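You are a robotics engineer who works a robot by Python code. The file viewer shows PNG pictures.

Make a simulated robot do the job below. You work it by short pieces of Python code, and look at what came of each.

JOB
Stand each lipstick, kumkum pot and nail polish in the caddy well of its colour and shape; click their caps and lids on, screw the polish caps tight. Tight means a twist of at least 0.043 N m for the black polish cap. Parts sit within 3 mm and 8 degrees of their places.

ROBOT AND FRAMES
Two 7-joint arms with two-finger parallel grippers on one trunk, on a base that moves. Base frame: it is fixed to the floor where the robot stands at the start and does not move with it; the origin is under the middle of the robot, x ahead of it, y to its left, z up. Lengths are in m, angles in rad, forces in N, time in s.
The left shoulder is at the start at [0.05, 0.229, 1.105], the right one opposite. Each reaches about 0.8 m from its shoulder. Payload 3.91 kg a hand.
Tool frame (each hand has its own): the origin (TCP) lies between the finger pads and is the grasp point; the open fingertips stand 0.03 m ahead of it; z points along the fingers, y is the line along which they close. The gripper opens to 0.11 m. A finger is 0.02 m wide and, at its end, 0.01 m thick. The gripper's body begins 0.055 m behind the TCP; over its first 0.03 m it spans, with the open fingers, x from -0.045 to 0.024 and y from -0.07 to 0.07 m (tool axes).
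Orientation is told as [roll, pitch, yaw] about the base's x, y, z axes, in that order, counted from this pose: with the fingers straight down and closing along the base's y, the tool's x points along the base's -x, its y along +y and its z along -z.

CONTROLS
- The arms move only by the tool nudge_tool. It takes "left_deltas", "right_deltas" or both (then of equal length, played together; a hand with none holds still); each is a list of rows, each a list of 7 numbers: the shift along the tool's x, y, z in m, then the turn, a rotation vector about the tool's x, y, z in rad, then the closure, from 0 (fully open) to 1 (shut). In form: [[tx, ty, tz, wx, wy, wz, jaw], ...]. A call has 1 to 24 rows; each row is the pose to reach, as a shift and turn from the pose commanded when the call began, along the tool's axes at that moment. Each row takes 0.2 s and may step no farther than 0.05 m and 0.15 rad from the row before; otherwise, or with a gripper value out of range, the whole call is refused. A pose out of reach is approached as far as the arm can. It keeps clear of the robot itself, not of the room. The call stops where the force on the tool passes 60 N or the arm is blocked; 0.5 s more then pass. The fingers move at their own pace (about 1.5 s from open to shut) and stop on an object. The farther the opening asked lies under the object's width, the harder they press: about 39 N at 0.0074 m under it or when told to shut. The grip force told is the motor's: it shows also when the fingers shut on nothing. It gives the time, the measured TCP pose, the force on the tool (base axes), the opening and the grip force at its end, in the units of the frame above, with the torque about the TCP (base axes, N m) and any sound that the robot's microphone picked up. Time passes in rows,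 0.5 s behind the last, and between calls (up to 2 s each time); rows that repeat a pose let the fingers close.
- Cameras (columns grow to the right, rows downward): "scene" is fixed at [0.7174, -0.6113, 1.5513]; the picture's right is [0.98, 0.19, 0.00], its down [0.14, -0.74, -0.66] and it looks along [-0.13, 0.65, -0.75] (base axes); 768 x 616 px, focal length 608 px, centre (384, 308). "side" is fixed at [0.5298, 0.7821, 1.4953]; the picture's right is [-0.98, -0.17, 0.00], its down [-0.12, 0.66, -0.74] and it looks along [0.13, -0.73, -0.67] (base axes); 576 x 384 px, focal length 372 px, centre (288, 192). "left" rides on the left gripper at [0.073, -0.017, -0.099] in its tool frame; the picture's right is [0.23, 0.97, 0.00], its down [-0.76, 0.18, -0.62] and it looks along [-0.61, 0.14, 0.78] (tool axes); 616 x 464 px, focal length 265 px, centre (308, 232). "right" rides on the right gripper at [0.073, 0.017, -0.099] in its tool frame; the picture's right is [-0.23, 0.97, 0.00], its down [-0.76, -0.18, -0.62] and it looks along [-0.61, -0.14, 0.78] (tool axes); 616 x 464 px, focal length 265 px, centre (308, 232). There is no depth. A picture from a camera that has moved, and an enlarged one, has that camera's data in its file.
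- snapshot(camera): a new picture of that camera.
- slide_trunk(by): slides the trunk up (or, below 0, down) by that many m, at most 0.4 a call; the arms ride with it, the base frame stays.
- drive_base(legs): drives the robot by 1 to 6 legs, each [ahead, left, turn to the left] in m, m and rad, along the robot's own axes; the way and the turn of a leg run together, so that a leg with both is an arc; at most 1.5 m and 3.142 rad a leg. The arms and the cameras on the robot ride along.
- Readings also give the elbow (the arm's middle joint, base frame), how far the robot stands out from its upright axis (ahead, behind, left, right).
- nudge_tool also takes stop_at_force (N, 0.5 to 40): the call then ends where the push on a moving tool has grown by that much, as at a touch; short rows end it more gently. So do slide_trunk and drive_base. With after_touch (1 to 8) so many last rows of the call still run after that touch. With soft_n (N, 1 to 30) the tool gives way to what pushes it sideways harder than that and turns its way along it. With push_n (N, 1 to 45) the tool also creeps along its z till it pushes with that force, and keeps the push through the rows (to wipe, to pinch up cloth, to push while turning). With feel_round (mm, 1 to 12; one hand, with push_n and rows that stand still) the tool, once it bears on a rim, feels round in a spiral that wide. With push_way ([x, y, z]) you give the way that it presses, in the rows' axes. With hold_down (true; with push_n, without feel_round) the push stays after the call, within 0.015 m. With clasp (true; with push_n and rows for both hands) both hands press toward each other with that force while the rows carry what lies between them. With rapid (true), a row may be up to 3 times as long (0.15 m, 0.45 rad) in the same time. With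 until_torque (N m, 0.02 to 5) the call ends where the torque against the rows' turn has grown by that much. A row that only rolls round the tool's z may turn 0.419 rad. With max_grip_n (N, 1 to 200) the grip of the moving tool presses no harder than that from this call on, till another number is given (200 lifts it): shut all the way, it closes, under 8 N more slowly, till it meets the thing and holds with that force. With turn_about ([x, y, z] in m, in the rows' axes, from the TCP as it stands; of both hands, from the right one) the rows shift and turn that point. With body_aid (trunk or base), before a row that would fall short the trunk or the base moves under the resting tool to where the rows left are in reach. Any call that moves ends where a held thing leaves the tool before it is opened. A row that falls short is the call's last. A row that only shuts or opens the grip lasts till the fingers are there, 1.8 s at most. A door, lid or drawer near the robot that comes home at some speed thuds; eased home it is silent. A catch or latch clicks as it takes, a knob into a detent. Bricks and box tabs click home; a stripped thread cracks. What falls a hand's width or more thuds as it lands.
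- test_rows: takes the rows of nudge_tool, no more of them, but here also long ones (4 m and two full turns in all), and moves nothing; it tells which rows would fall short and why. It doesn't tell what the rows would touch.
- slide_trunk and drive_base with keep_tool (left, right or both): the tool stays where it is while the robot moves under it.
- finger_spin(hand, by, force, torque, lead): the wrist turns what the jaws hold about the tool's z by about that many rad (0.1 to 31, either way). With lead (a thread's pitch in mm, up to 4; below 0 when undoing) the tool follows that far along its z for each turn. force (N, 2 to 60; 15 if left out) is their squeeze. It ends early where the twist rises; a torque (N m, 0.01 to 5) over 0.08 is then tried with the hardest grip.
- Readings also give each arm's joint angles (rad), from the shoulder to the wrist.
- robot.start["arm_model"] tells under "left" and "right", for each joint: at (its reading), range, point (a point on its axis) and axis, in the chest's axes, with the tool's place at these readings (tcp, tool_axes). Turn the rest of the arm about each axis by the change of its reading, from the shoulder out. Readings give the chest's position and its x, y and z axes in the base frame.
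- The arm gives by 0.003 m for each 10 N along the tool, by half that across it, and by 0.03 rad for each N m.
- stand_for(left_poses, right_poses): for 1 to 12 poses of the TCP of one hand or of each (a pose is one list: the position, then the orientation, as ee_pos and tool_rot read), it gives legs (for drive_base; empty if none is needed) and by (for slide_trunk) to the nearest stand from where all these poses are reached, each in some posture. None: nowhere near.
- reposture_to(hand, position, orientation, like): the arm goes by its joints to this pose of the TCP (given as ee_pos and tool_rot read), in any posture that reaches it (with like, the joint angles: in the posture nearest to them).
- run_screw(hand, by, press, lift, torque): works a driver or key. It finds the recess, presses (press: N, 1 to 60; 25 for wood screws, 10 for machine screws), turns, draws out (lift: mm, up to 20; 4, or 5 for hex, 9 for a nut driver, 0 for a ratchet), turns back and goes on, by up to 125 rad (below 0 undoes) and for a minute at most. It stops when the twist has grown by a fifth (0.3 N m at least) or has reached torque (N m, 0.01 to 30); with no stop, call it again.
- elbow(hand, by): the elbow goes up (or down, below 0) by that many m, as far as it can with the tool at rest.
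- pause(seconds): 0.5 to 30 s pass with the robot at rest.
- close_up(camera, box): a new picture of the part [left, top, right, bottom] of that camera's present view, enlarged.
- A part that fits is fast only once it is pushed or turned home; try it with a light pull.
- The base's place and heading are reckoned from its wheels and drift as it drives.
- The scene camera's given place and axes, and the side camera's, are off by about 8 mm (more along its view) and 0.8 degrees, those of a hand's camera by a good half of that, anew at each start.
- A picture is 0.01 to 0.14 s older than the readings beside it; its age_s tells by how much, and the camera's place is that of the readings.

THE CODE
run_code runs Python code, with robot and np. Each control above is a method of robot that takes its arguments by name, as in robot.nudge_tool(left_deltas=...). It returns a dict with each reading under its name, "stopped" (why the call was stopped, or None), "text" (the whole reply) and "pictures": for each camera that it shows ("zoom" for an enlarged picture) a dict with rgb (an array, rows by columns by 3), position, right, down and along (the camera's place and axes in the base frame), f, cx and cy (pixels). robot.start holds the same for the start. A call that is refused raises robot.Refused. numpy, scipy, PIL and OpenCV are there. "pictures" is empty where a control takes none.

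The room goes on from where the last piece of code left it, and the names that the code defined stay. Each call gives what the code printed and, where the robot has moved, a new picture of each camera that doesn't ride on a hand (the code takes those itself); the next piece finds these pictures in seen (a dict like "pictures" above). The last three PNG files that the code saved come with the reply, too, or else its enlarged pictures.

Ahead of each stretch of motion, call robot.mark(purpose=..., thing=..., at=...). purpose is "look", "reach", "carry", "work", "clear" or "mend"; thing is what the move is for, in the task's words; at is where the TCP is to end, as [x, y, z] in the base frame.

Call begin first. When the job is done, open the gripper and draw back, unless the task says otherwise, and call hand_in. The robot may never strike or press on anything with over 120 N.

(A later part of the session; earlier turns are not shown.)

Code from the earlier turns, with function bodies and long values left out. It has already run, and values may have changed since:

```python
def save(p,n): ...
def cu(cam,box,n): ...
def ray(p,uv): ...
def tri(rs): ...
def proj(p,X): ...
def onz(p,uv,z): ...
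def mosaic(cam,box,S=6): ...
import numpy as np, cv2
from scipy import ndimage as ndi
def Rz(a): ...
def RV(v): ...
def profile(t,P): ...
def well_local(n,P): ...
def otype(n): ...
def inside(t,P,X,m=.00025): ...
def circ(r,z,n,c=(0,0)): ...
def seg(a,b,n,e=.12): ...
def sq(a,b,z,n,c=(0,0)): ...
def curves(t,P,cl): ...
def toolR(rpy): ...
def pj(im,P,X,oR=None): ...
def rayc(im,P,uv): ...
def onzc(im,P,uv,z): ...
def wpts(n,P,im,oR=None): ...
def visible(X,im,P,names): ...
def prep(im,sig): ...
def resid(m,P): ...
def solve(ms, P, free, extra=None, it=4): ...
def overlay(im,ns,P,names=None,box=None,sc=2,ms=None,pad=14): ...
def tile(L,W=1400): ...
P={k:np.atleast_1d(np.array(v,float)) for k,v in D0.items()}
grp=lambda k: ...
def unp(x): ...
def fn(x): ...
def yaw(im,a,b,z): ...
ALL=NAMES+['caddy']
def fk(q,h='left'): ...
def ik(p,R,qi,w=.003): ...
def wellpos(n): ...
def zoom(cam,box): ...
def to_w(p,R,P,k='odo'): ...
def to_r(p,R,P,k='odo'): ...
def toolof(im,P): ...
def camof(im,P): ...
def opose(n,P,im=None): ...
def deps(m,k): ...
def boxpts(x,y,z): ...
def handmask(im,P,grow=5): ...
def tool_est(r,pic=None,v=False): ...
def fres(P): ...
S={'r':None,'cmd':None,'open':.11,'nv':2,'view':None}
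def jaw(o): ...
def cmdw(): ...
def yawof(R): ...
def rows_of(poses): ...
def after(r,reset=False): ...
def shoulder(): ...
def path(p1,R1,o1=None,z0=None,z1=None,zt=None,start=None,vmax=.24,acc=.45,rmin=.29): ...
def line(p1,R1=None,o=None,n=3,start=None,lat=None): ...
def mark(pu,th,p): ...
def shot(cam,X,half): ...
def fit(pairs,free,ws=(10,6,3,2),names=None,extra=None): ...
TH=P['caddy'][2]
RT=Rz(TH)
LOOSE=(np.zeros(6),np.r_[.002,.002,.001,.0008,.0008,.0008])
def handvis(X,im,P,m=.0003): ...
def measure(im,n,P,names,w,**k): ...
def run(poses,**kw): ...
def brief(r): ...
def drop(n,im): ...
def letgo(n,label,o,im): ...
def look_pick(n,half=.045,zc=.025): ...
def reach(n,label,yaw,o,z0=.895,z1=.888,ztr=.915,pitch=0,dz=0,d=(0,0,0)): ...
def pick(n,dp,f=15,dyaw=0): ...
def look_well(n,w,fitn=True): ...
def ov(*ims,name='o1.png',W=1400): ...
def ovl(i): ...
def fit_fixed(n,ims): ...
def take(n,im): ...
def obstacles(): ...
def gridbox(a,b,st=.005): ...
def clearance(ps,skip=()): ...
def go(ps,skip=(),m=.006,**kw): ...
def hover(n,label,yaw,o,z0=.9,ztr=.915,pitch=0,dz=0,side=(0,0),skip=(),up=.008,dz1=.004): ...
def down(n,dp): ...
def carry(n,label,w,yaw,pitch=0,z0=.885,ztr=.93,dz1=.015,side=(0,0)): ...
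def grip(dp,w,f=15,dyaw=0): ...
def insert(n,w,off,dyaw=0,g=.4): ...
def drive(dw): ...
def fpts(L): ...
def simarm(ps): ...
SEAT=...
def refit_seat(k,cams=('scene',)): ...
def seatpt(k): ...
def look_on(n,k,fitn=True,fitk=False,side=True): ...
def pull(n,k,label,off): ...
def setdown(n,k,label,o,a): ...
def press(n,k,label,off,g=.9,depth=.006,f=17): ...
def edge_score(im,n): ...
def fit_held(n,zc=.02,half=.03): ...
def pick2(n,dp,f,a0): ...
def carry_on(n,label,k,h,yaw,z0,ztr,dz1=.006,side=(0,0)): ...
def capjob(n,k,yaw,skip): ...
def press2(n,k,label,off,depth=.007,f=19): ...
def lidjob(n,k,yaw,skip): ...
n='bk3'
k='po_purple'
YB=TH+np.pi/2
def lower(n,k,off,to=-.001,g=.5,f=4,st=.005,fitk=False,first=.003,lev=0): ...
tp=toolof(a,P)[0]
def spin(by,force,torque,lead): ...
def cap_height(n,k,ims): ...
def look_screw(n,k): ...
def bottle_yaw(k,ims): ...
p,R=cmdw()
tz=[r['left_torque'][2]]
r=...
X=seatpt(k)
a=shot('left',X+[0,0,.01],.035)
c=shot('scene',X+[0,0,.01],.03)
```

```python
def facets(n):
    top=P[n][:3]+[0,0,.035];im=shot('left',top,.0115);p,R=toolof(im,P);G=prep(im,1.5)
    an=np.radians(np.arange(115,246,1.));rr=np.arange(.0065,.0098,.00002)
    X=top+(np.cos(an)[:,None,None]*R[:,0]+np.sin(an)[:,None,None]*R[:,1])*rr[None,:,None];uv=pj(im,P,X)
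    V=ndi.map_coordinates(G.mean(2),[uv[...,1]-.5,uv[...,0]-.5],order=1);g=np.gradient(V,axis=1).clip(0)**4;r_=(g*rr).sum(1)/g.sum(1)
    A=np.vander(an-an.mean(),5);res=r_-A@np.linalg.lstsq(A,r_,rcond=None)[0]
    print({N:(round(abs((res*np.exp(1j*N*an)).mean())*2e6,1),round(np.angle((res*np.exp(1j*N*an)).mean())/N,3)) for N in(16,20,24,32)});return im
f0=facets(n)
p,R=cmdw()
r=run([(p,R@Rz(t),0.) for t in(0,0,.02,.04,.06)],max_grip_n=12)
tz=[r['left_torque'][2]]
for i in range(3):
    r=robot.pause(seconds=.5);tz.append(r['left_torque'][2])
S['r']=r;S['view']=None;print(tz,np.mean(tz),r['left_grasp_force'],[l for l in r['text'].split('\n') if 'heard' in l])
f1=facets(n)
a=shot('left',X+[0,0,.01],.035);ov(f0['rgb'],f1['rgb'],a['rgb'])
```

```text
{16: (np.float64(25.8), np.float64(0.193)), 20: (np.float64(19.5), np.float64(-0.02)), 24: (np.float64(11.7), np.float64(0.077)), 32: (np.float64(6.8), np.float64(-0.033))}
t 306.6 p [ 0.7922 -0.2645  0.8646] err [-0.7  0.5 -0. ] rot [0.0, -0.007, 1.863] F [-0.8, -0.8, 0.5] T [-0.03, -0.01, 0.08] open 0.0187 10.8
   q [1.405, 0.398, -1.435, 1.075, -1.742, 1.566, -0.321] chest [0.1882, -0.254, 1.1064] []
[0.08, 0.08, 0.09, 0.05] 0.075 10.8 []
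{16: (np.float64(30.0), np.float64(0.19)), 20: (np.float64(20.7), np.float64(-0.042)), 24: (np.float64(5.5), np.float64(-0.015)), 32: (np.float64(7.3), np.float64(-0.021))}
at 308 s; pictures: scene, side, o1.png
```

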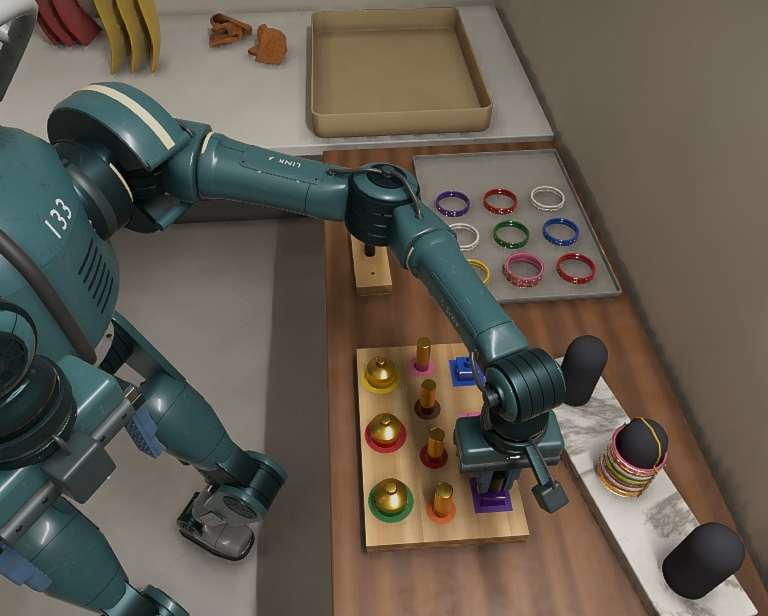

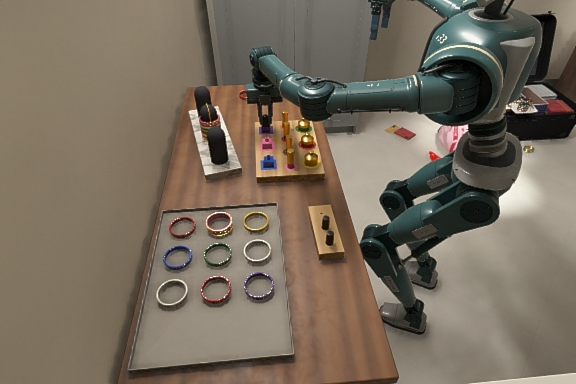

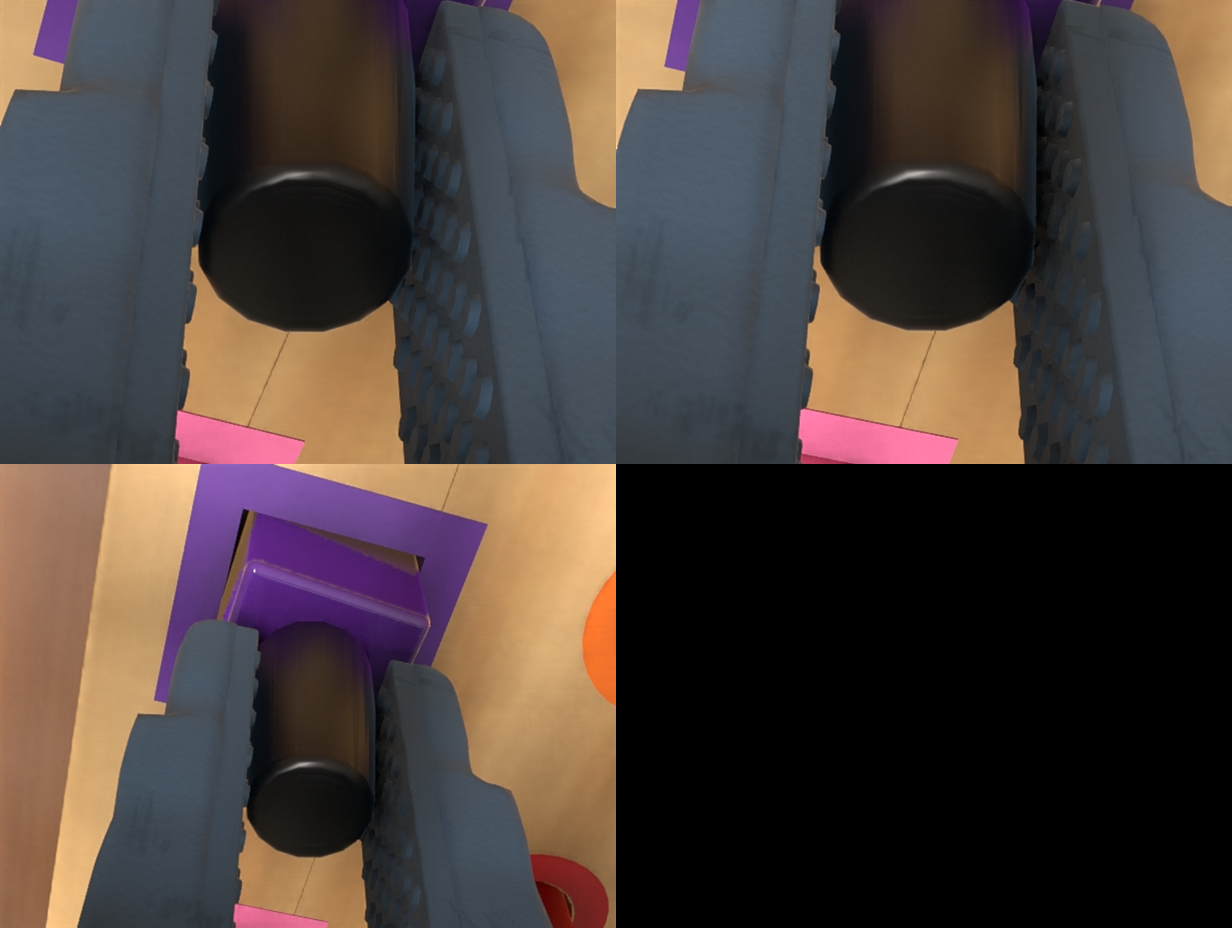

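```python
def opengrip(label,o):
    p,R=cmdw();mark('clear',label,p);return run([(p,R,o)])
def bkjob(n,k,skip):
    a,dp=hover(n,'black polish cap',YB-.3,.033,z0=.9,ztr=.918,dz1=.015,skip=skip);print(dp)
    refit_seat(k)
    a,dp=down(n,dp*[.8,.8,1])
    h=pick2(n,dp*[1.3,1.3,1],20,a)
    a,d,e,off=carry_on(n,'black polish cap',k,.041,YB,z0=.878,ztr=.935,dz1=.008,side=RT@[.015,0,0]);i0=ovl(a)
    assert np.linalg.norm(off[:2])<.0025
    a,d,e,off=lower(n,k,off,to=.015,fitk=True,lev=.3,f=3);i1=ovl(a)
    assert np.linalg.norm(off[:2])<.002 and off[2]<.018
    a,d,e,off=lower(n,k,off,to=.0,g=.8,f=3,st=.003,first=.001)
    c=shot('scene',seatpt(k)+[0,0,.01],.03);ov(i0,a,e['rgb'],c['rgb']);return a,off
opengrip('black polish cap',.033)
sk=(n,k);n='bk2';k='po_pink'
a,off=bkjob(n,k,sk)
```

```text
t 309.5 p [ 0.793  -0.2646  0.8649] err [0.1 0.4 0.3] rot [0.001, -0.007, 1.863] F [-0.9, -0.4, 0.0] T [-0.01, 0.04, -0.01] open 0.033 0.0
   q [1.405, 0.4, -1.435, 1.077, -1.742, 1.566, -0.321] chest [0.188, -0.254, 1.1064] ['left_mean force: [-0.17, -0.13, -0.05]', 'right_mean force: [-0.02, -0.14, 0.0]']
  clear 17 [('bk2', 10.7), ('capC', 22.5), ('capD', 22.5), ('capA', 23.0)] umax 0.759
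t 313.2 p [0.5517 0.1416 0.8769] err [ 0.4  0.2 -2.4] rot [0.0, -0.002, 1.541] F [-0.3, 0.0, 0.8] T [0.01, 0.03, -0.03] open 0.033 0.1
   q [1.283, 1.984, -1.511, 2.19, -1.597, 1.337, -1.1] chest [0.188, -0.254, 1.1065] []
   elbow [0.2854, 0.2606, 1.1406]
  fit [('left', 'bk2', 71, 0.79)]
  tool-obj [-0.1373 -0.7818 73.2022] own [-0.2902 -0.428   0.8474]
[ 0.0001  0.0008 -0.0377]
  fit [('scene', 'po_pink', 94, 0.55)]
po_pink [  0.0866  -0.6262 -15.    ]
t 314.4 p [0.552  0.1416 0.8424] err [ 0.6 -0.3  0.8] rot [0.0, 0.0, 1.541] F [-0.1, 0.6, 0.8] T [-0.01, 0.02, 0.04] open 0.033 0.0
   q [1.232, 1.946, -1.599, 2.161, -1.663, 1.218, -1.082] chest [0.188, -0.254, 1.1065] []
  fit [('left', 'bk2', 71, 0.7)]
  tool-obj [ 0.8857 -0.3289 37.8476] own [-0.189  -0.0832  0.917 ]
t 315.4 p [0.5495 0.1426 0.8389] err [-1.2  0.5 -0.3] rot [0.0, 0.0, 1.539] F [-0.6, -0.1, 0.0] T [0.01, 0.04, -0.02] open 0.0182 18.0
   q [1.229, 1.944, -1.606, 2.162, -1.669, 1.208, -1.079] chest [0.188, -0.254, 1.1065] []
  z 0.03540323294755504 0.03429687135833874
  fit [('left', 'bk2@', 20, 0.38)]
  held [ 0.0005  0.     -0.0354 -0.0007  0.008   0.    ]
  clear 16 [('po_pink', 5.0), ('po_pink', 17.0), ('bk1', 26.0), ('capD', 28.6)] umax 0.758
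t 318.9 p [ 0.7696 -0.1738  0.902 ] err [ 0.8  0.7 -1.3] rot [0.003, 0.005, 1.837] F [0.3, 0.1, 0.3] T [0.01, -0.02, 0.0] open 0.018 17.5
   q [1.4, 0.712, -1.344, 1.422, -1.712, 1.658, -0.328] chest [0.188, -0.254, 1.1064] []
   elbow [0.5899, 0.0604, 1.0673]
  fit [('left', 'bk2@', 18, 0.45)]
  held [ 0.0004  0.0001 -0.0354 -0.0012  0.01    0.    ]
  fit [('left', 'caddy', 35, 0.22), ('left', 'caddy', 108, 0.21), ('left', 'po_pink', 81, 0.71)]
  obj-seat [-0.4777 -0.2607 41.5683] uv [-0.5286 -0.1294] axis [-0.0023  0.0156  0.9999] own [-0.3297 -0.1359  1.1052] held [ 0.0004  0.0001 -0.0354 -0.0012  0.01    0.    ] tool-cmd [-0.0389 -0.4648  0.5258]
t 320.7 p [ 0.77   -0.1767  0.8772] err [ 0.9 -2.1  0.4] rot [0.004, -0.003, 1.836] F [0.7, 0.0, -0.2] T [0.0, 0.01, 0.03] open 0.018 17.7
   q [1.36, 0.702, -1.363, 1.405, -1.74, 1.616, -0.333] chest [0.188, -0.254, 1.1064] []
  fit [('left', 'caddy', 26, 0.39), ('left', 'caddy', 104, 0.36), ('left', 'po_pink', 22, 0.93)]
  obj-seat [ 0.3899 -1.0612 15.2823] uv [ 0.1045 -1.1257] axis [0.0012 0.0073 1.    ] own [-0.5118  0.9416  0.9349] held [ 0.0004  0.0001 -0.0354 -0.0012  0.01    0.    ] tool-cmd [ 0.69   -1.5267  0.8069]
t 322.7 p [ 0.7698 -0.1742  0.8668] err [ 1.  -0.5 -0.4] rot [0.001, -0.002, 1.834] F [0.0, 0.4, 0.5] T [0.01, -0.02, 0.02] open 0.018 17.6
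   q [1.342, 0.703, -1.37, 1.403, -1.751, 1.595, -0.337] chest [0.1879, -0.254, 1.1064] ["stopped in row 7 (left hand): the force on the tool changed by as much as was asked; the commanded pose now lies on the row's line, as far along as the tool got"]
  fit [('left', 'caddy', 35, 0.32), ('left', 'caddy', 101, 0.28)]
  obj-seat [-0.0869  0.3113  4.6722] uv [-0.0041  0.3232] axis [-0.0012  0.0062  1.    ] own [-0.4269 -0.5322  0.6031] held [ 0.0004  0.0001 -0.0354 -0.0012  0.01    0.    ] tool-cmd [ 0.4386 -1.0406 -0.1933]
at 323 s; pictures: scene, side, o1.png
```

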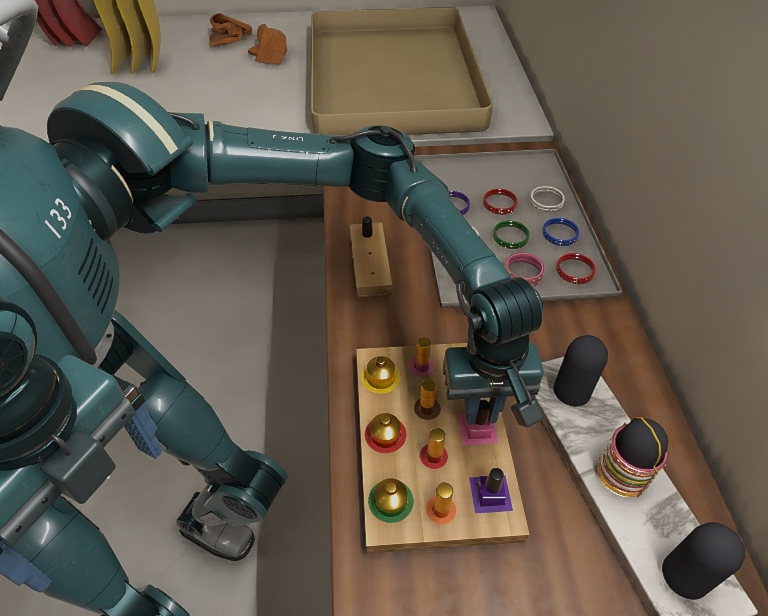

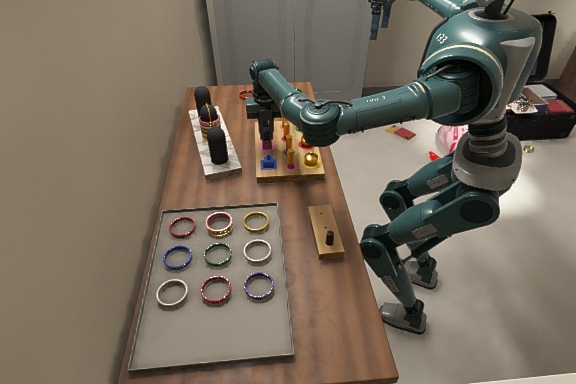

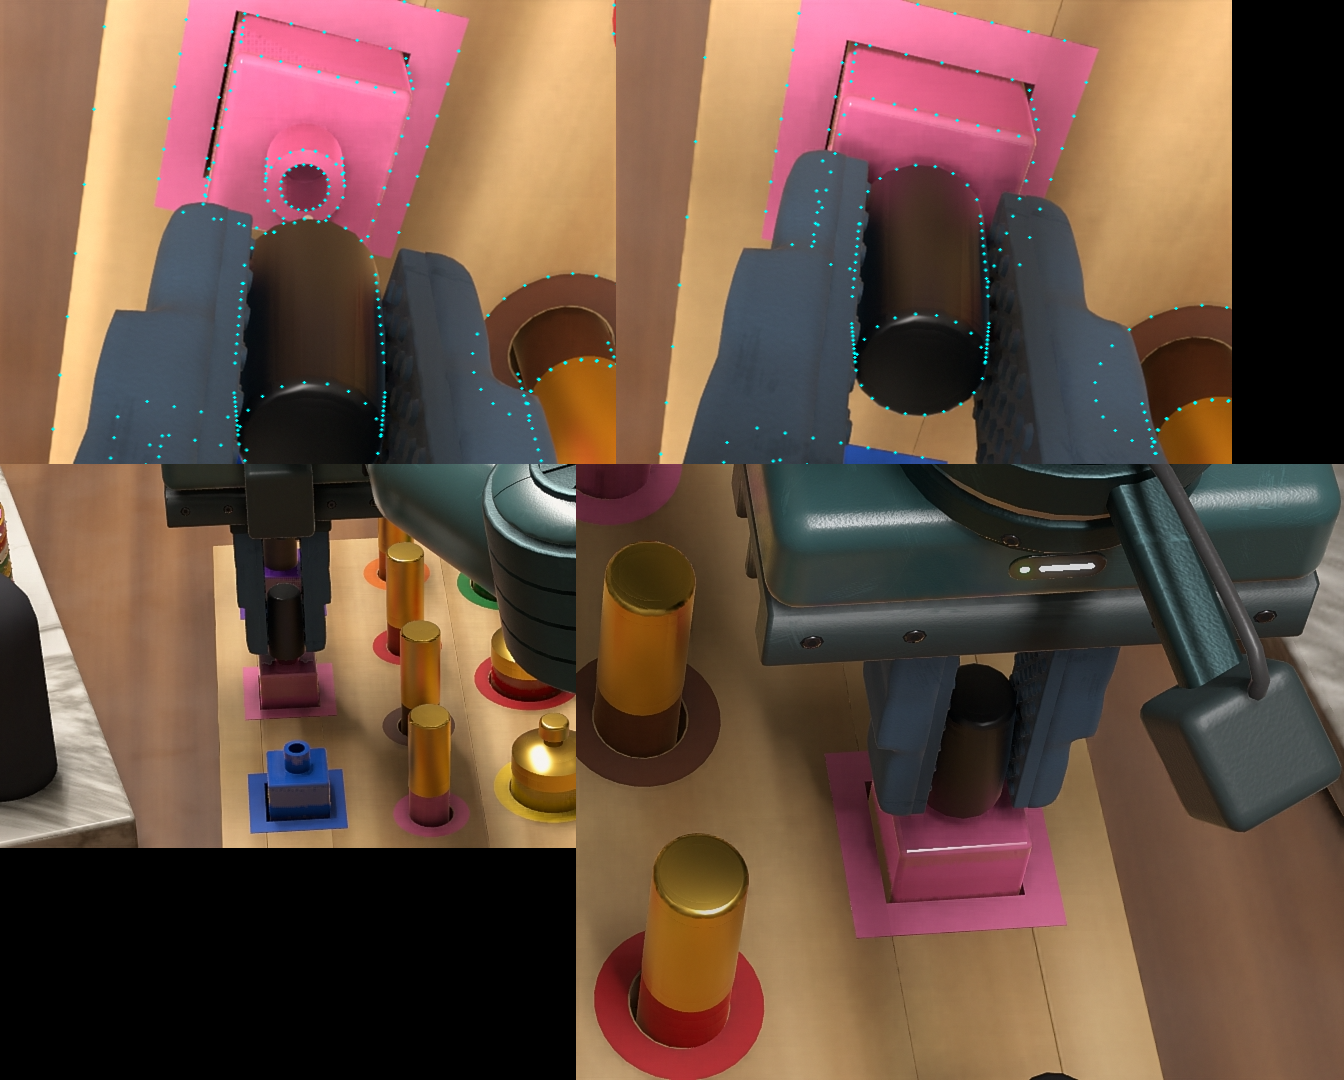

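```python
tp=toolof(a,P)[0];mark('work','black polish cap',tp-[0,0,.003])
drop(n,a)
r=spin(11.4,8,.07,3.0)
a=look_screw(n,k)
```

```text
t 347.0 p [ 0.7689 -0.1716  0.8638] err [-0.1  0.7 -0. ] rot [-0.004, 0.003, -0.146] F [0.7, -0.4, -1.0] T [-0.06, -0.02, -0.01] open 0.0298 0.0
   q [1.346, 0.709, -1.388, 1.401, -1.738, 1.574, -2.32] chest [0.188, -0.254, 1.1064] ['left_mean force: [-0.28, -0.28, 0.14]', 'right_mean force: [0.24, 0.18, -0.18]', 'fingers rolled: 11.397', 'strokes: 5']
  fit [('left', 'caddy', 22, 0.26), ('left', 'caddy', 103, 0.16)]
  fit [('left', 'po_pink', 30, 0.64), ('scene', 'po_pink', 21, 0.84), ('side', 'po_pink', 28, 0.35)]
cap-seat [-0.5328 -0.0312  1.189 ] [ 0.0006 -0.0005] 71
bottle [  0.0927   0.179  -14.8058] [ 0.      0.0001 -0.0641] tool-cap [ 1.3625  0.0375 34.8871]
at 347 s; pictures: scene, side, o1.png
```

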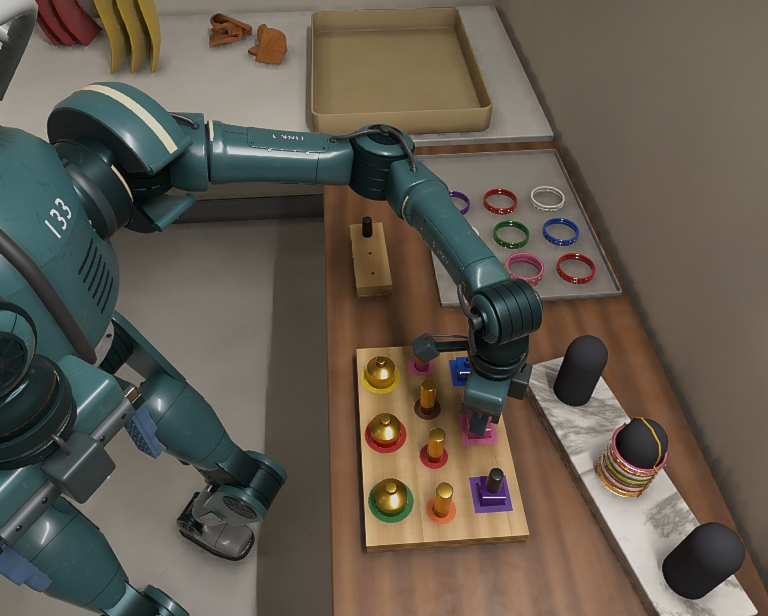

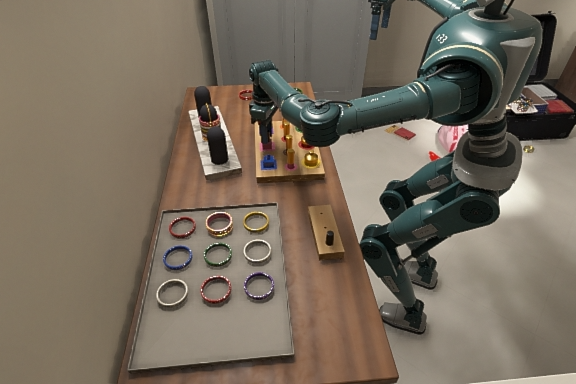

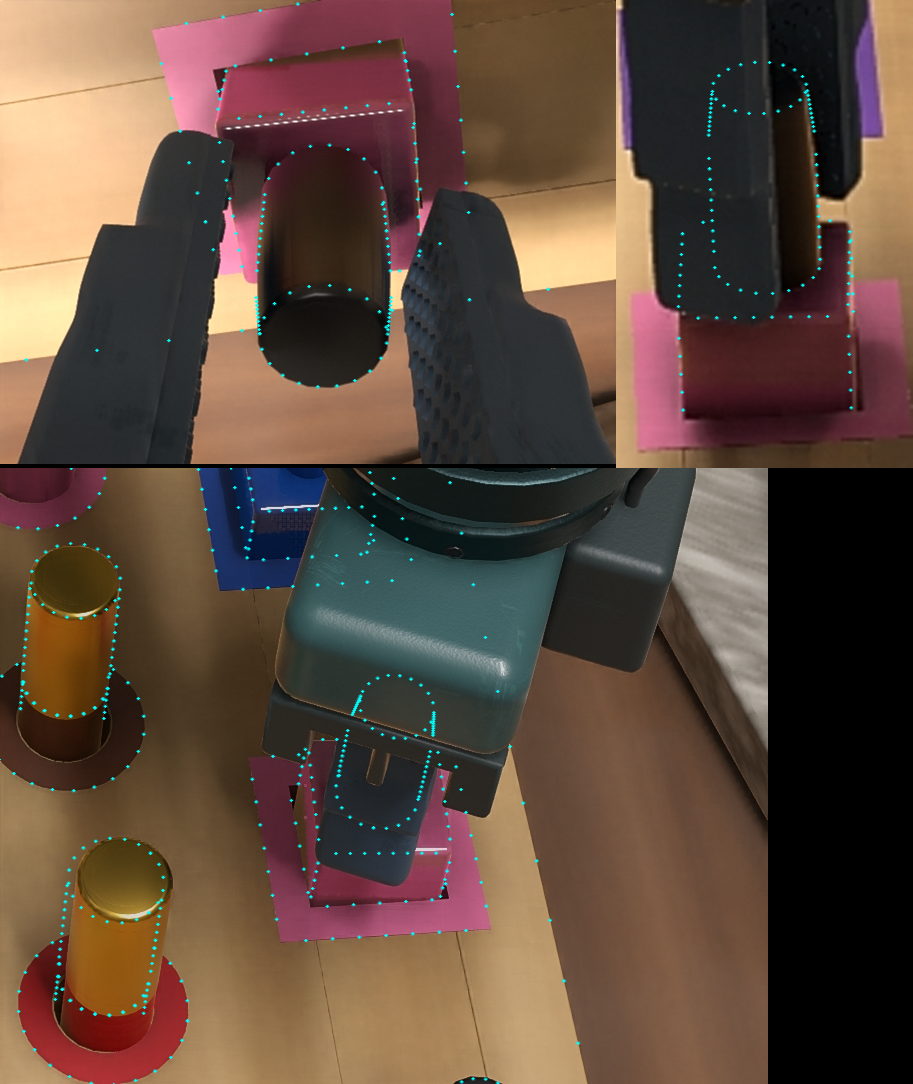

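```python
def read_twist(r,m=3):
    tz=[r['left_torque'][2]]
    for i in range(m):
        r=robot.pause(seconds=.5);tz.append(r['left_torque'][2])
        if 'heard' in r['text']:print(r['text'])
    S['r']=r;S['view']=None;print('twist',tz,np.mean(tz),r['left_grasp_force']);return np.mean(tz)
def twist(total,st,ut):
    p,R=cmdw();ts=np.arange(st,total+1e-6,st)[:24]
    r=robot.nudge_tool(left_deltas=[[0,0,float(t*.0004),0,0,float(t),1.] for t in ts],until_torque=ut)
    t=ts[-1]
    if r['stopped']:t=float(np.angle(np.exp(1j*(yawof(S['cmd'][1])-r['left_tool_rot'][2]))))
    S['cmd']=(S['cmd'][0]-[0,0,t*.0004],S['cmd'][1]@Rz(t));print('turned',t);return after(r)
def last_stroke(n,a,back=1.5):
    p,R=cmdw();dxy=(P[n][:3]-toolof(a,P)[0])*[.5,.5,0];m=int(np.ceil(back/.38))
    run([(p+dxy*i/m,R@Rz(-back*i/m),.03) for i in range(1,m+1)]+[(p+dxy,R@Rz(-back),0.)],max_grip_n=11)
    return twist(1.68,.07,.05)
try:r=last_stroke(n,a)
except robot.Refused as ex:print(ex);r=None
if r and r['stopped']:read_twist(r)
a=look_screw(n,k)
```

```text
t 349.5 p [ 0.7686 -0.1715  0.8637] err [ 0.3  0.8 -0.1] rot [-0.003, 0.002, 1.358] F [0.0, 0.4, 1.1] T [-0.03, -0.01, 0.0] open 0.019 11.0
   q [1.297, 0.705, -1.314, 1.412, -1.787, 1.607, -0.82] chest [0.188, -0.254, 1.1064] []
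turned 1.0563333664269081
t 353.3 p [ 0.7685 -0.1715  0.8633] err [ 0.2  0.8 -0.1] rot [-0.003, 0.004, 0.299] F [0.8, 0.9, -0.5] T [0.0, -0.02, 0.04] open 0.0189 11.0
   q [1.328, 0.709, -1.365, 1.407, -1.756, 1.585, -1.874] chest [0.188, -0.254, 1.1065] ['stopped in row 16 (left hand): the torque grew by the amount asked; the commanded pose is now the measured one']
twist [0.04, 0.02, 0.01, 0.05] 0.03 11.1
  fit [('left', 'caddy', 22, 0.34), ('left', 'caddy', 109, 0.2)]
  fit [('left', 'po_pink', 21, 0.43), ('scene', 'po_pink', 26, 0.48), ('side', 'po_pink', 39, 0.35)]
cap-seat [-0.1494  0.0831  0.6202] [-0.0015 -0.0011] 36
bottle [ -0.0485  -0.3664 -14.8327] [ 0.0001  0.0001 -0.0701] tool-cap [ 0.6273  0.562  34.9949]
at 355 s; pictures: scene, side, o1.png
```

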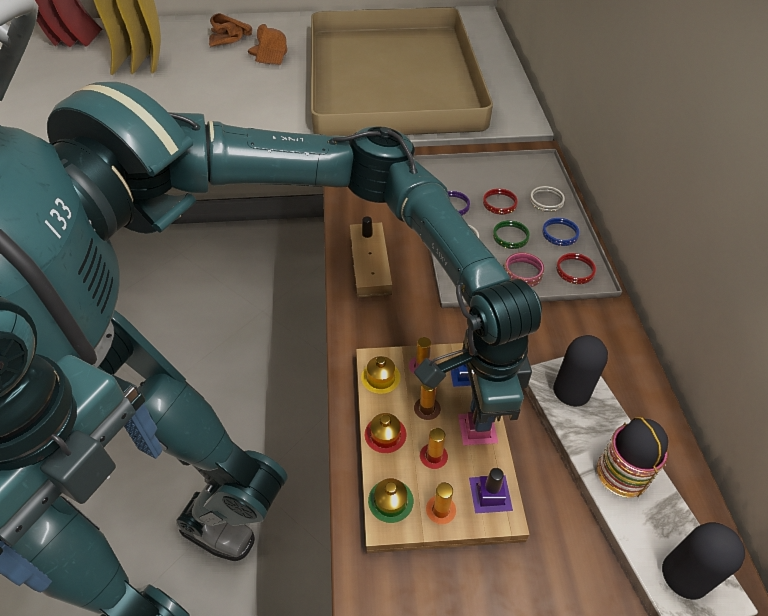

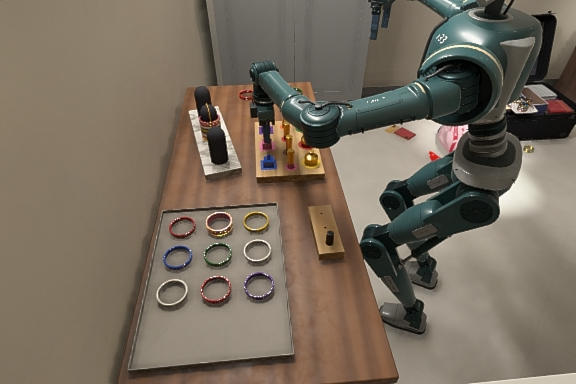

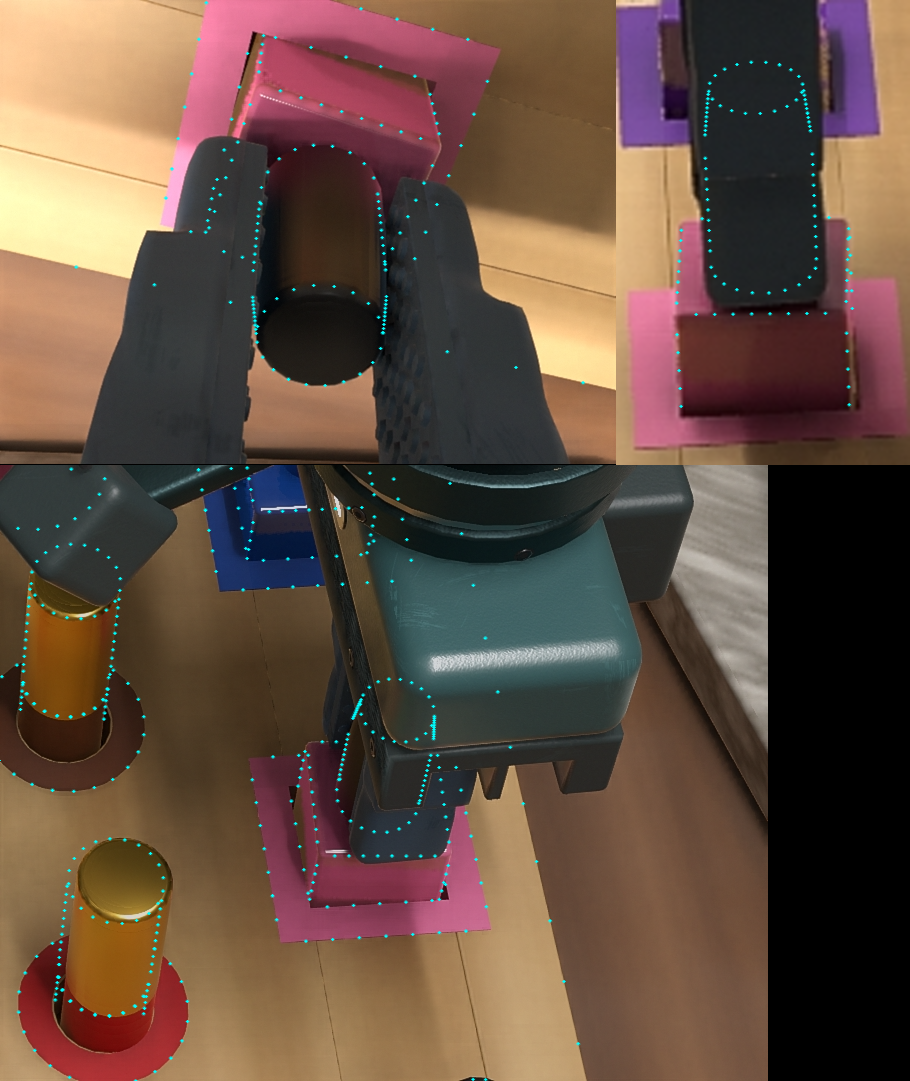

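```python
def more(t):
    p,R=cmdw();return run([(p,R@Rz(x),0.) for x in np.linspace(0,t,4)[1:]])
r=more(.1);tq=read_twist(r,4)
```

```text
t 355.8 p [ 0.7689 -0.1737  0.8626] err [ 0.5 -1.4 -0.8] rot [-0.001, 0.003, 0.207] F [-0.5, 0.7, 0.2] T [-0.01, 0.04, 0.05] open 0.0189 10.9
   q [1.332, 0.709, -1.37, 1.41, -1.754, 1.583, -1.963] chest [0.188, -0.254, 1.1064] []
twist [0.05, 0.01, 0.01, 0.01, 0.04] 0.024 10.5
at 358 s; pictures: scene, side
```

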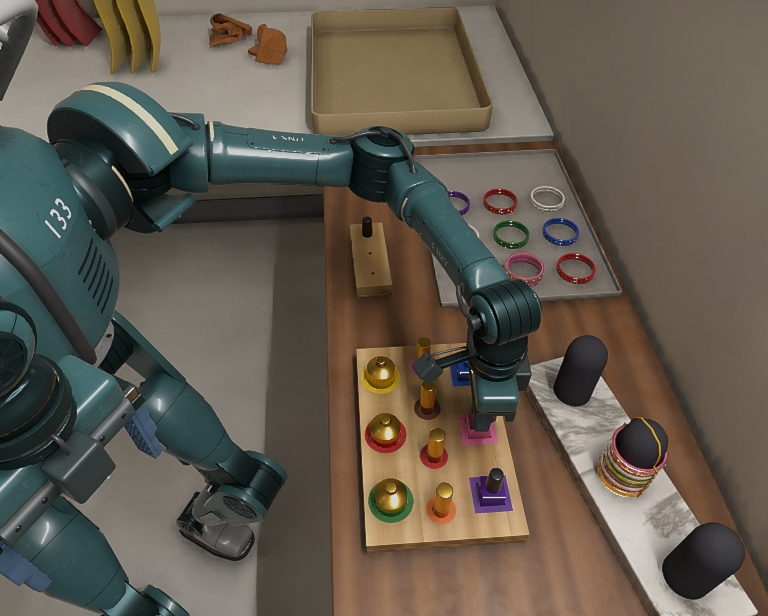

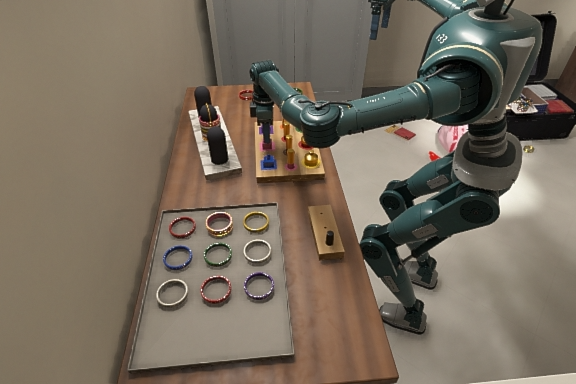

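```python
f0=facets(n)
r=twist(.5,.05,.05);tq=read_twist(r,4);f1=facets(n)
```

```text
{16: (np.float64(51.3), np.float64(-0.191)), 20: (np.float64(11.8), np.float64(0.026)), 24: (np.float64(5.8), np.float64(0.103)), 32: (np.float64(7.9), np.float64(-0.001))}
turned 0.12798053467393047
t 359.4 p [ 0.7691 -0.1737  0.8626] err [ 0.7 -1.4 -0.8] rot [-0.002, 0.005, 0.071] F [0.5, 0.2, -0.8] T [0.01, 0.02, -0.01] open 0.018 9.4
   q [1.335, 0.707, -1.375, 1.405, -1.749, 1.583, -2.103] chest [0.188, -0.254, 1.1064] ['stopped in row 4 (left hand): the torque grew by the amount asked; the commanded pose is now the measured one']
twist [-0.01, 0.0, -0.03, -0.01, -0.02] -0.014000000000000002 9.6
{16: (np.float64(46.4), np.float64(0.08)), 20: (np.float64(17.2), np.float64(-0.03)), 24: (np.float64(6.7), np.float64(0.063)), 32: (np.float64(1.5), np.float64(0.097))}
at 361 s; pictures: scene, side, 727_zoom.png, 734_zoom.png
```

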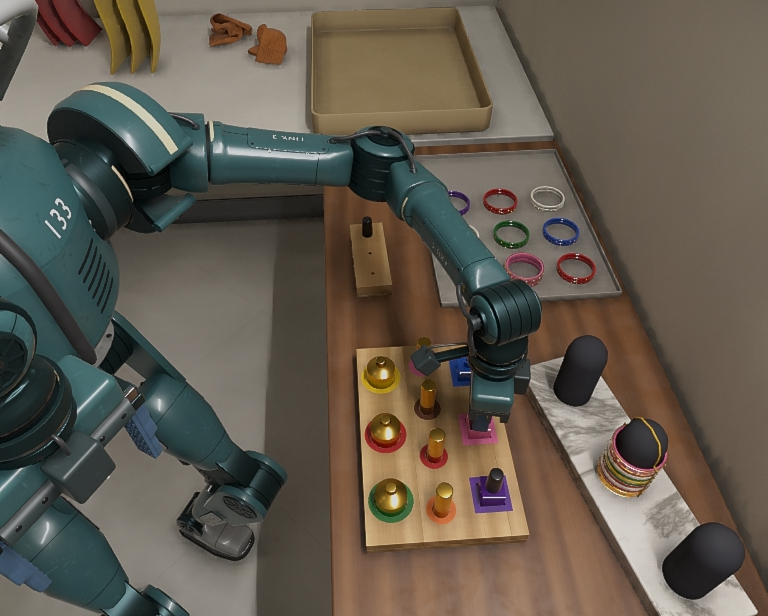

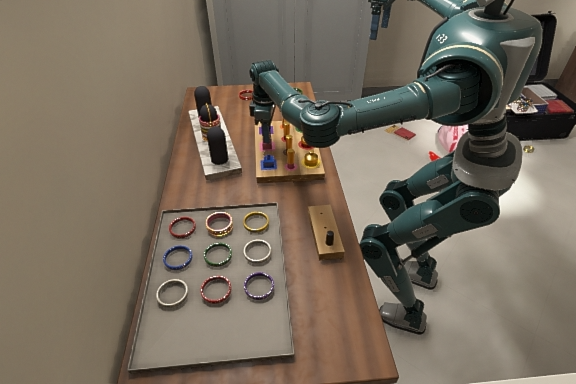

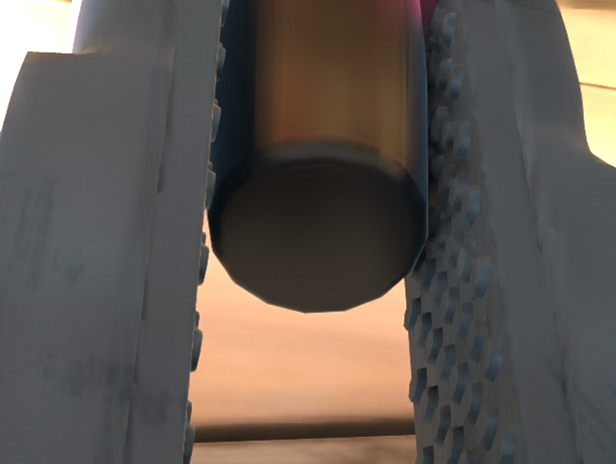

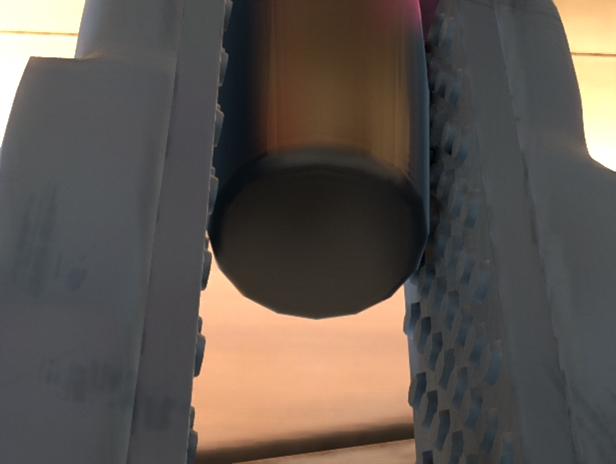

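```python
S['cmd']=S['view']['tool']
r=more(.055);tq=read_twist(r,4);f1=facets(n)
```

```text
t 362.3 p [ 0.769  -0.1737  0.8626] err [ 0.3 -0.3 -0.3] rot [-0.002, 0.004, 0.017] F [0.5, -0.3, -0.1] T [-0.01, -0.01, 0.05] open 0.018 9.7
   q [1.337, 0.707, -1.377, 1.405, -1.747, 1.581, -2.155] chest [0.188, -0.254, 1.1064] []
twist [0.05, 0.06, 0.08, 0.04, 0.02] 0.05 9.0
{16: (np.float64(30.7), np.float64(0.147)), 20: (np.float64(14.8), np.float64(0.083)), 24: (np.float64(8.4), np.float64(0.098)), 32: (np.float64(1.0), np.float64(0.079))}
at 364 s; pictures: scene, side, 742_zoom.png
```

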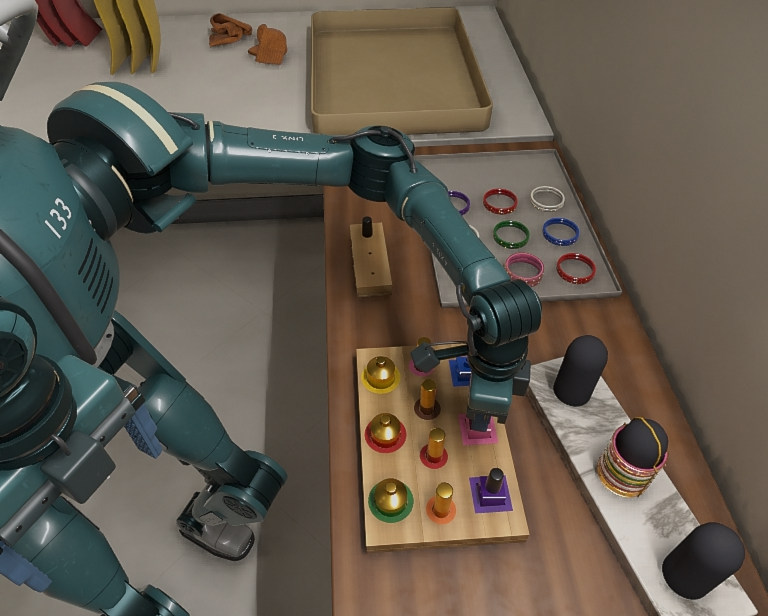

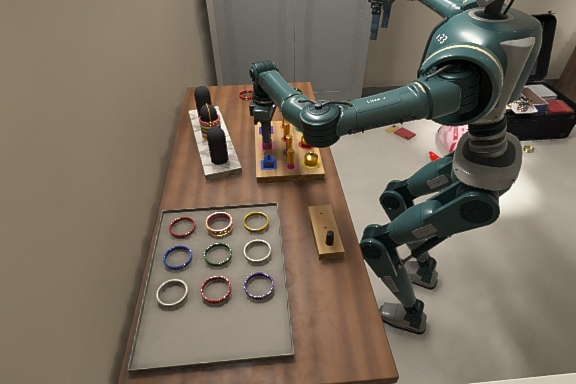

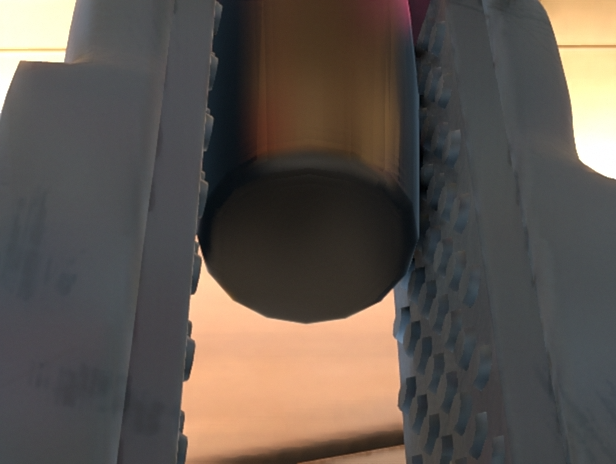

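```python
p,R=cmdw();r=run([(p,R@Rz(x),0.) for x in(0,.02,.04)],max_grip_n=14);tq=read_twist(r,4)
```

```text
t 365.2 p [ 0.7693 -0.1738  0.8626] err [ 0.6 -0.4 -0.3] rot [0.0, 0.007, -0.019] F [-1.9, -0.5, 0.9] T [-0.02, 0.06, 0.09] open 0.0183 11.9
   q [1.339, 0.705, -1.379, 1.4, -1.745, 1.583, -2.194] chest [0.1878, -0.254, 1.1064] []
twist [0.09, 0.07, 0.05, 0.05, 0.06] 0.064 11.3
at 367 s; pictures: scene, side
```

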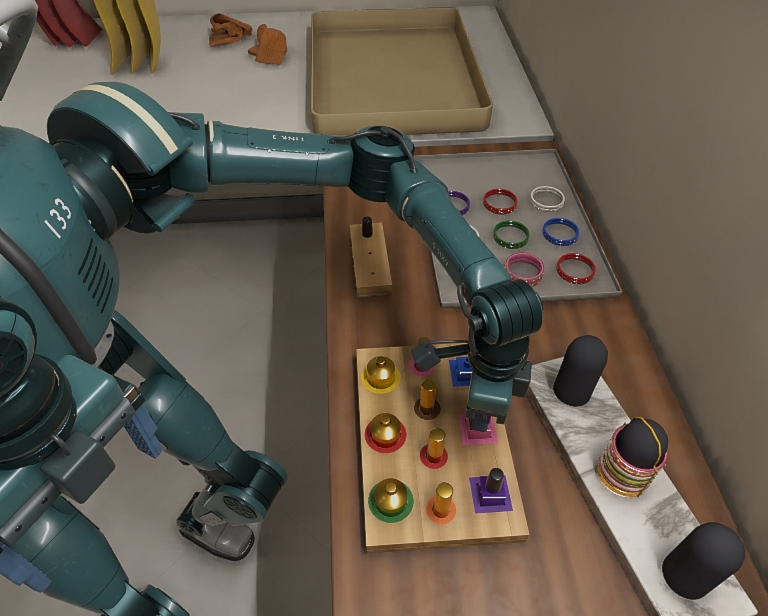

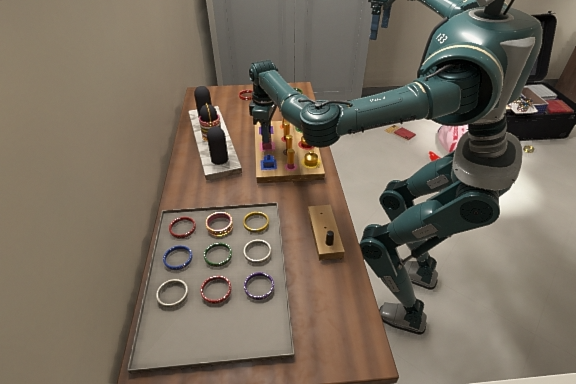

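```python
opengrip('black polish cap',.033)
sk=(n,k);n='bk1';k='po_blue'
a,off=bkjob(n,k,sk)
```

```text
t 367.8 p [ 0.7704 -0.173   0.8629] err [1.7 0.4 0. ] rot [-0.001, 0.007, -0.027] F [-0.2, -0.1, 0.0] T [-0.05, 0.03, -0.03] open 0.0333 0.1
   q [1.34, 0.703, -1.379, 1.393, -1.744, 1.583, -2.208] chest [0.188, -0.254, 1.1064] ['left_mean force: [-0.84, 0.4, 0.06]', 'right_mean force: [-0.11, -0.15, 0.13]']
  clear 17 [('bk1', 10.7), ('capD', 23.7), ('ls_pink', 29.9), ('capC', 32.5)] umax 0.759
t 371.6 p [0.5378 0.1896 0.8779] err [ 1.1  0.5 -1.4] rot [0.003, -0.001, 1.538] F [-0.1, 0.3, 0.5] T [-0.01, 0.01, -0.02] open 0.0333 0.0
   q [1.257, 2.082, -1.527, 2.108, -1.557, 1.297, -1.286] chest [0.188, -0.254, 1.1063] []
   elbow [0.258, 0.2568, 1.1496]
  fit [('left', 'bk1', 71, 0.85)]
  tool-obj [ 0.9242 -0.6517 73.1078] own [ 0.1543 -0.2625  0.4421]
[-0.0009  0.0007 -0.0376]
  fit [('scene', 'po_blue', 93, 0.42)]
po_blue [ -0.8143  -1.0892 -15.    ]
t 372.8 p [0.5359 0.191  0.842 ] err [-0.2  1.5  0.3] rot [0.003, -0.002, 1.538] F [-0.2, 0.5, 0.0] T [0.0, -0.01, 0.01] open 0.0333 0.0
   q [1.218, 2.047, -1.625, 2.089, -1.614, 1.175, -1.267] chest [0.188, -0.254, 1.1063] []
  fit [('left', 'bk1', 69, 0.59)]
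  tool-obj [-1.1544 -0.7812 37.2168] own [ 0.3529 -1.487   0.6552]
t 373.9 p [0.5371 0.1903 0.8386] err [ 0.1  0.1 -1.3] rot [0.003, -0.002, 1.538] F [0.7, 0.5, -0.4] T [-0.01, 0.02, 0.01] open 0.0184 16.7
   q [1.216, 2.042, -1.628, 2.086, -1.616, 1.169, -1.267] chest [0.188, -0.254, 1.1063] []
  z 0.035537755288927775 0.033270878553128685
  fit [('left', 'bk1@', 20, 0.28)]
  held [ 0.0004  0.     -0.0355 -0.0004  0.0092  0.    ]
  clear 15 [('po_blue', 5.0), ('po_blue', 17.0), ('capD', 35.2), ('ls_pink', 39.3)] umax 0.757
t 377.4 p [ 0.7436 -0.0837  0.904 ] err [ 0.1 -0.5  0.5] rot [0.001, 0.006, 1.838] F [0.3, -0.1, 0.1] T [-0.04, 0.0, 0.0] open 0.0184 17.1
   q [1.307, 0.986, -1.251, 1.632, -1.709, 1.674, -0.4] chest [0.1867, -0.2551, 1.1081] []
   elbow [0.5453, 0.1368, 1.0673]
  fit [('left', 'bk1@', 19, 0.29)]
  held [ 0.0004  0.0001 -0.0355 -0.0011  0.0131  0.    ]
  fit [('left', 'caddy', 39, 0.16), ('left', 'caddy', 96, 0.26), ('left', 'po_blue', 83, 0.59)]
  obj-seat [-0.4211 -1.2788 41.4229] uv [-0.7352 -1.1279] axis [-0.0051  0.017   0.9998] own [-0.7843 -0.7541  0.1842] held [ 0.0004  0.0001 -0.0355 -0.0011  0.0131  0.    ] tool-cmd [-0.0358 -1.5237  0.4172]
t 379.2 p [ 0.743  -0.0814  0.8742] err [-0.8  1.3 -2.8] rot [0.001, -0.007, 1.838] F [-0.4, 0.8, -0.1] T [-0.01, 0.02, 0.01] open 0.0184 16.8
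   q [1.258, 0.981, -1.272, 1.623, -1.742, 1.621, -0.403] chest [0.1867, -0.255, 1.1081] []
  fit [('left', 'caddy', 26, 0.3), ('left', 'caddy', 89, 0.45), ('left', 'po_blue', 25, 1.72)]
  obj-seat [-0.6756  0.6387 13.432 ] uv [-0.4891  0.7907] axis [-0.0023  0.006   1.    ] own [ 0.8685 -1.2278  0.498 ] held [ 0.0004  0.0001 -0.0355 -0.0011  0.0131  0.    ] tool-cmd [-0.4558 -0.4558 -1.1528]
t 381.0 p [ 0.7444 -0.0823  0.8668] err [ 0.1  0.9 -0.4] rot [-0.001, -0.004, 1.836] F [-0.1, 0.3, 0.2] T [0.02, -0.02, -0.01] open 0.0184 16.9
   q [1.244, 0.979, -1.278, 1.614, -1.752, 1.604, -0.408] chest [0.1866, -0.255, 1.1081] ["stopped in row 6 (left hand): the force on the tool changed by as much as was asked; the commanded pose now lies on the row's line, as far along as the tool got"]
  fit [('left', 'caddy', 32, 0.19), ('left', 'caddy', 84, 0.24)]
  obj-seat [0.3316 0.6573 4.6846] uv [0.4891 0.5502] axis [-0.0041  0.0083  1.    ] own [-0.3818  0.1492  0.4282] held [ 0.0004  0.0001 -0.0355 -0.0011  0.0131  0.    ] tool-cmd [-0.0522  0.1542 -0.1121]
at 381 s; pictures: scene, side, o1.png
```

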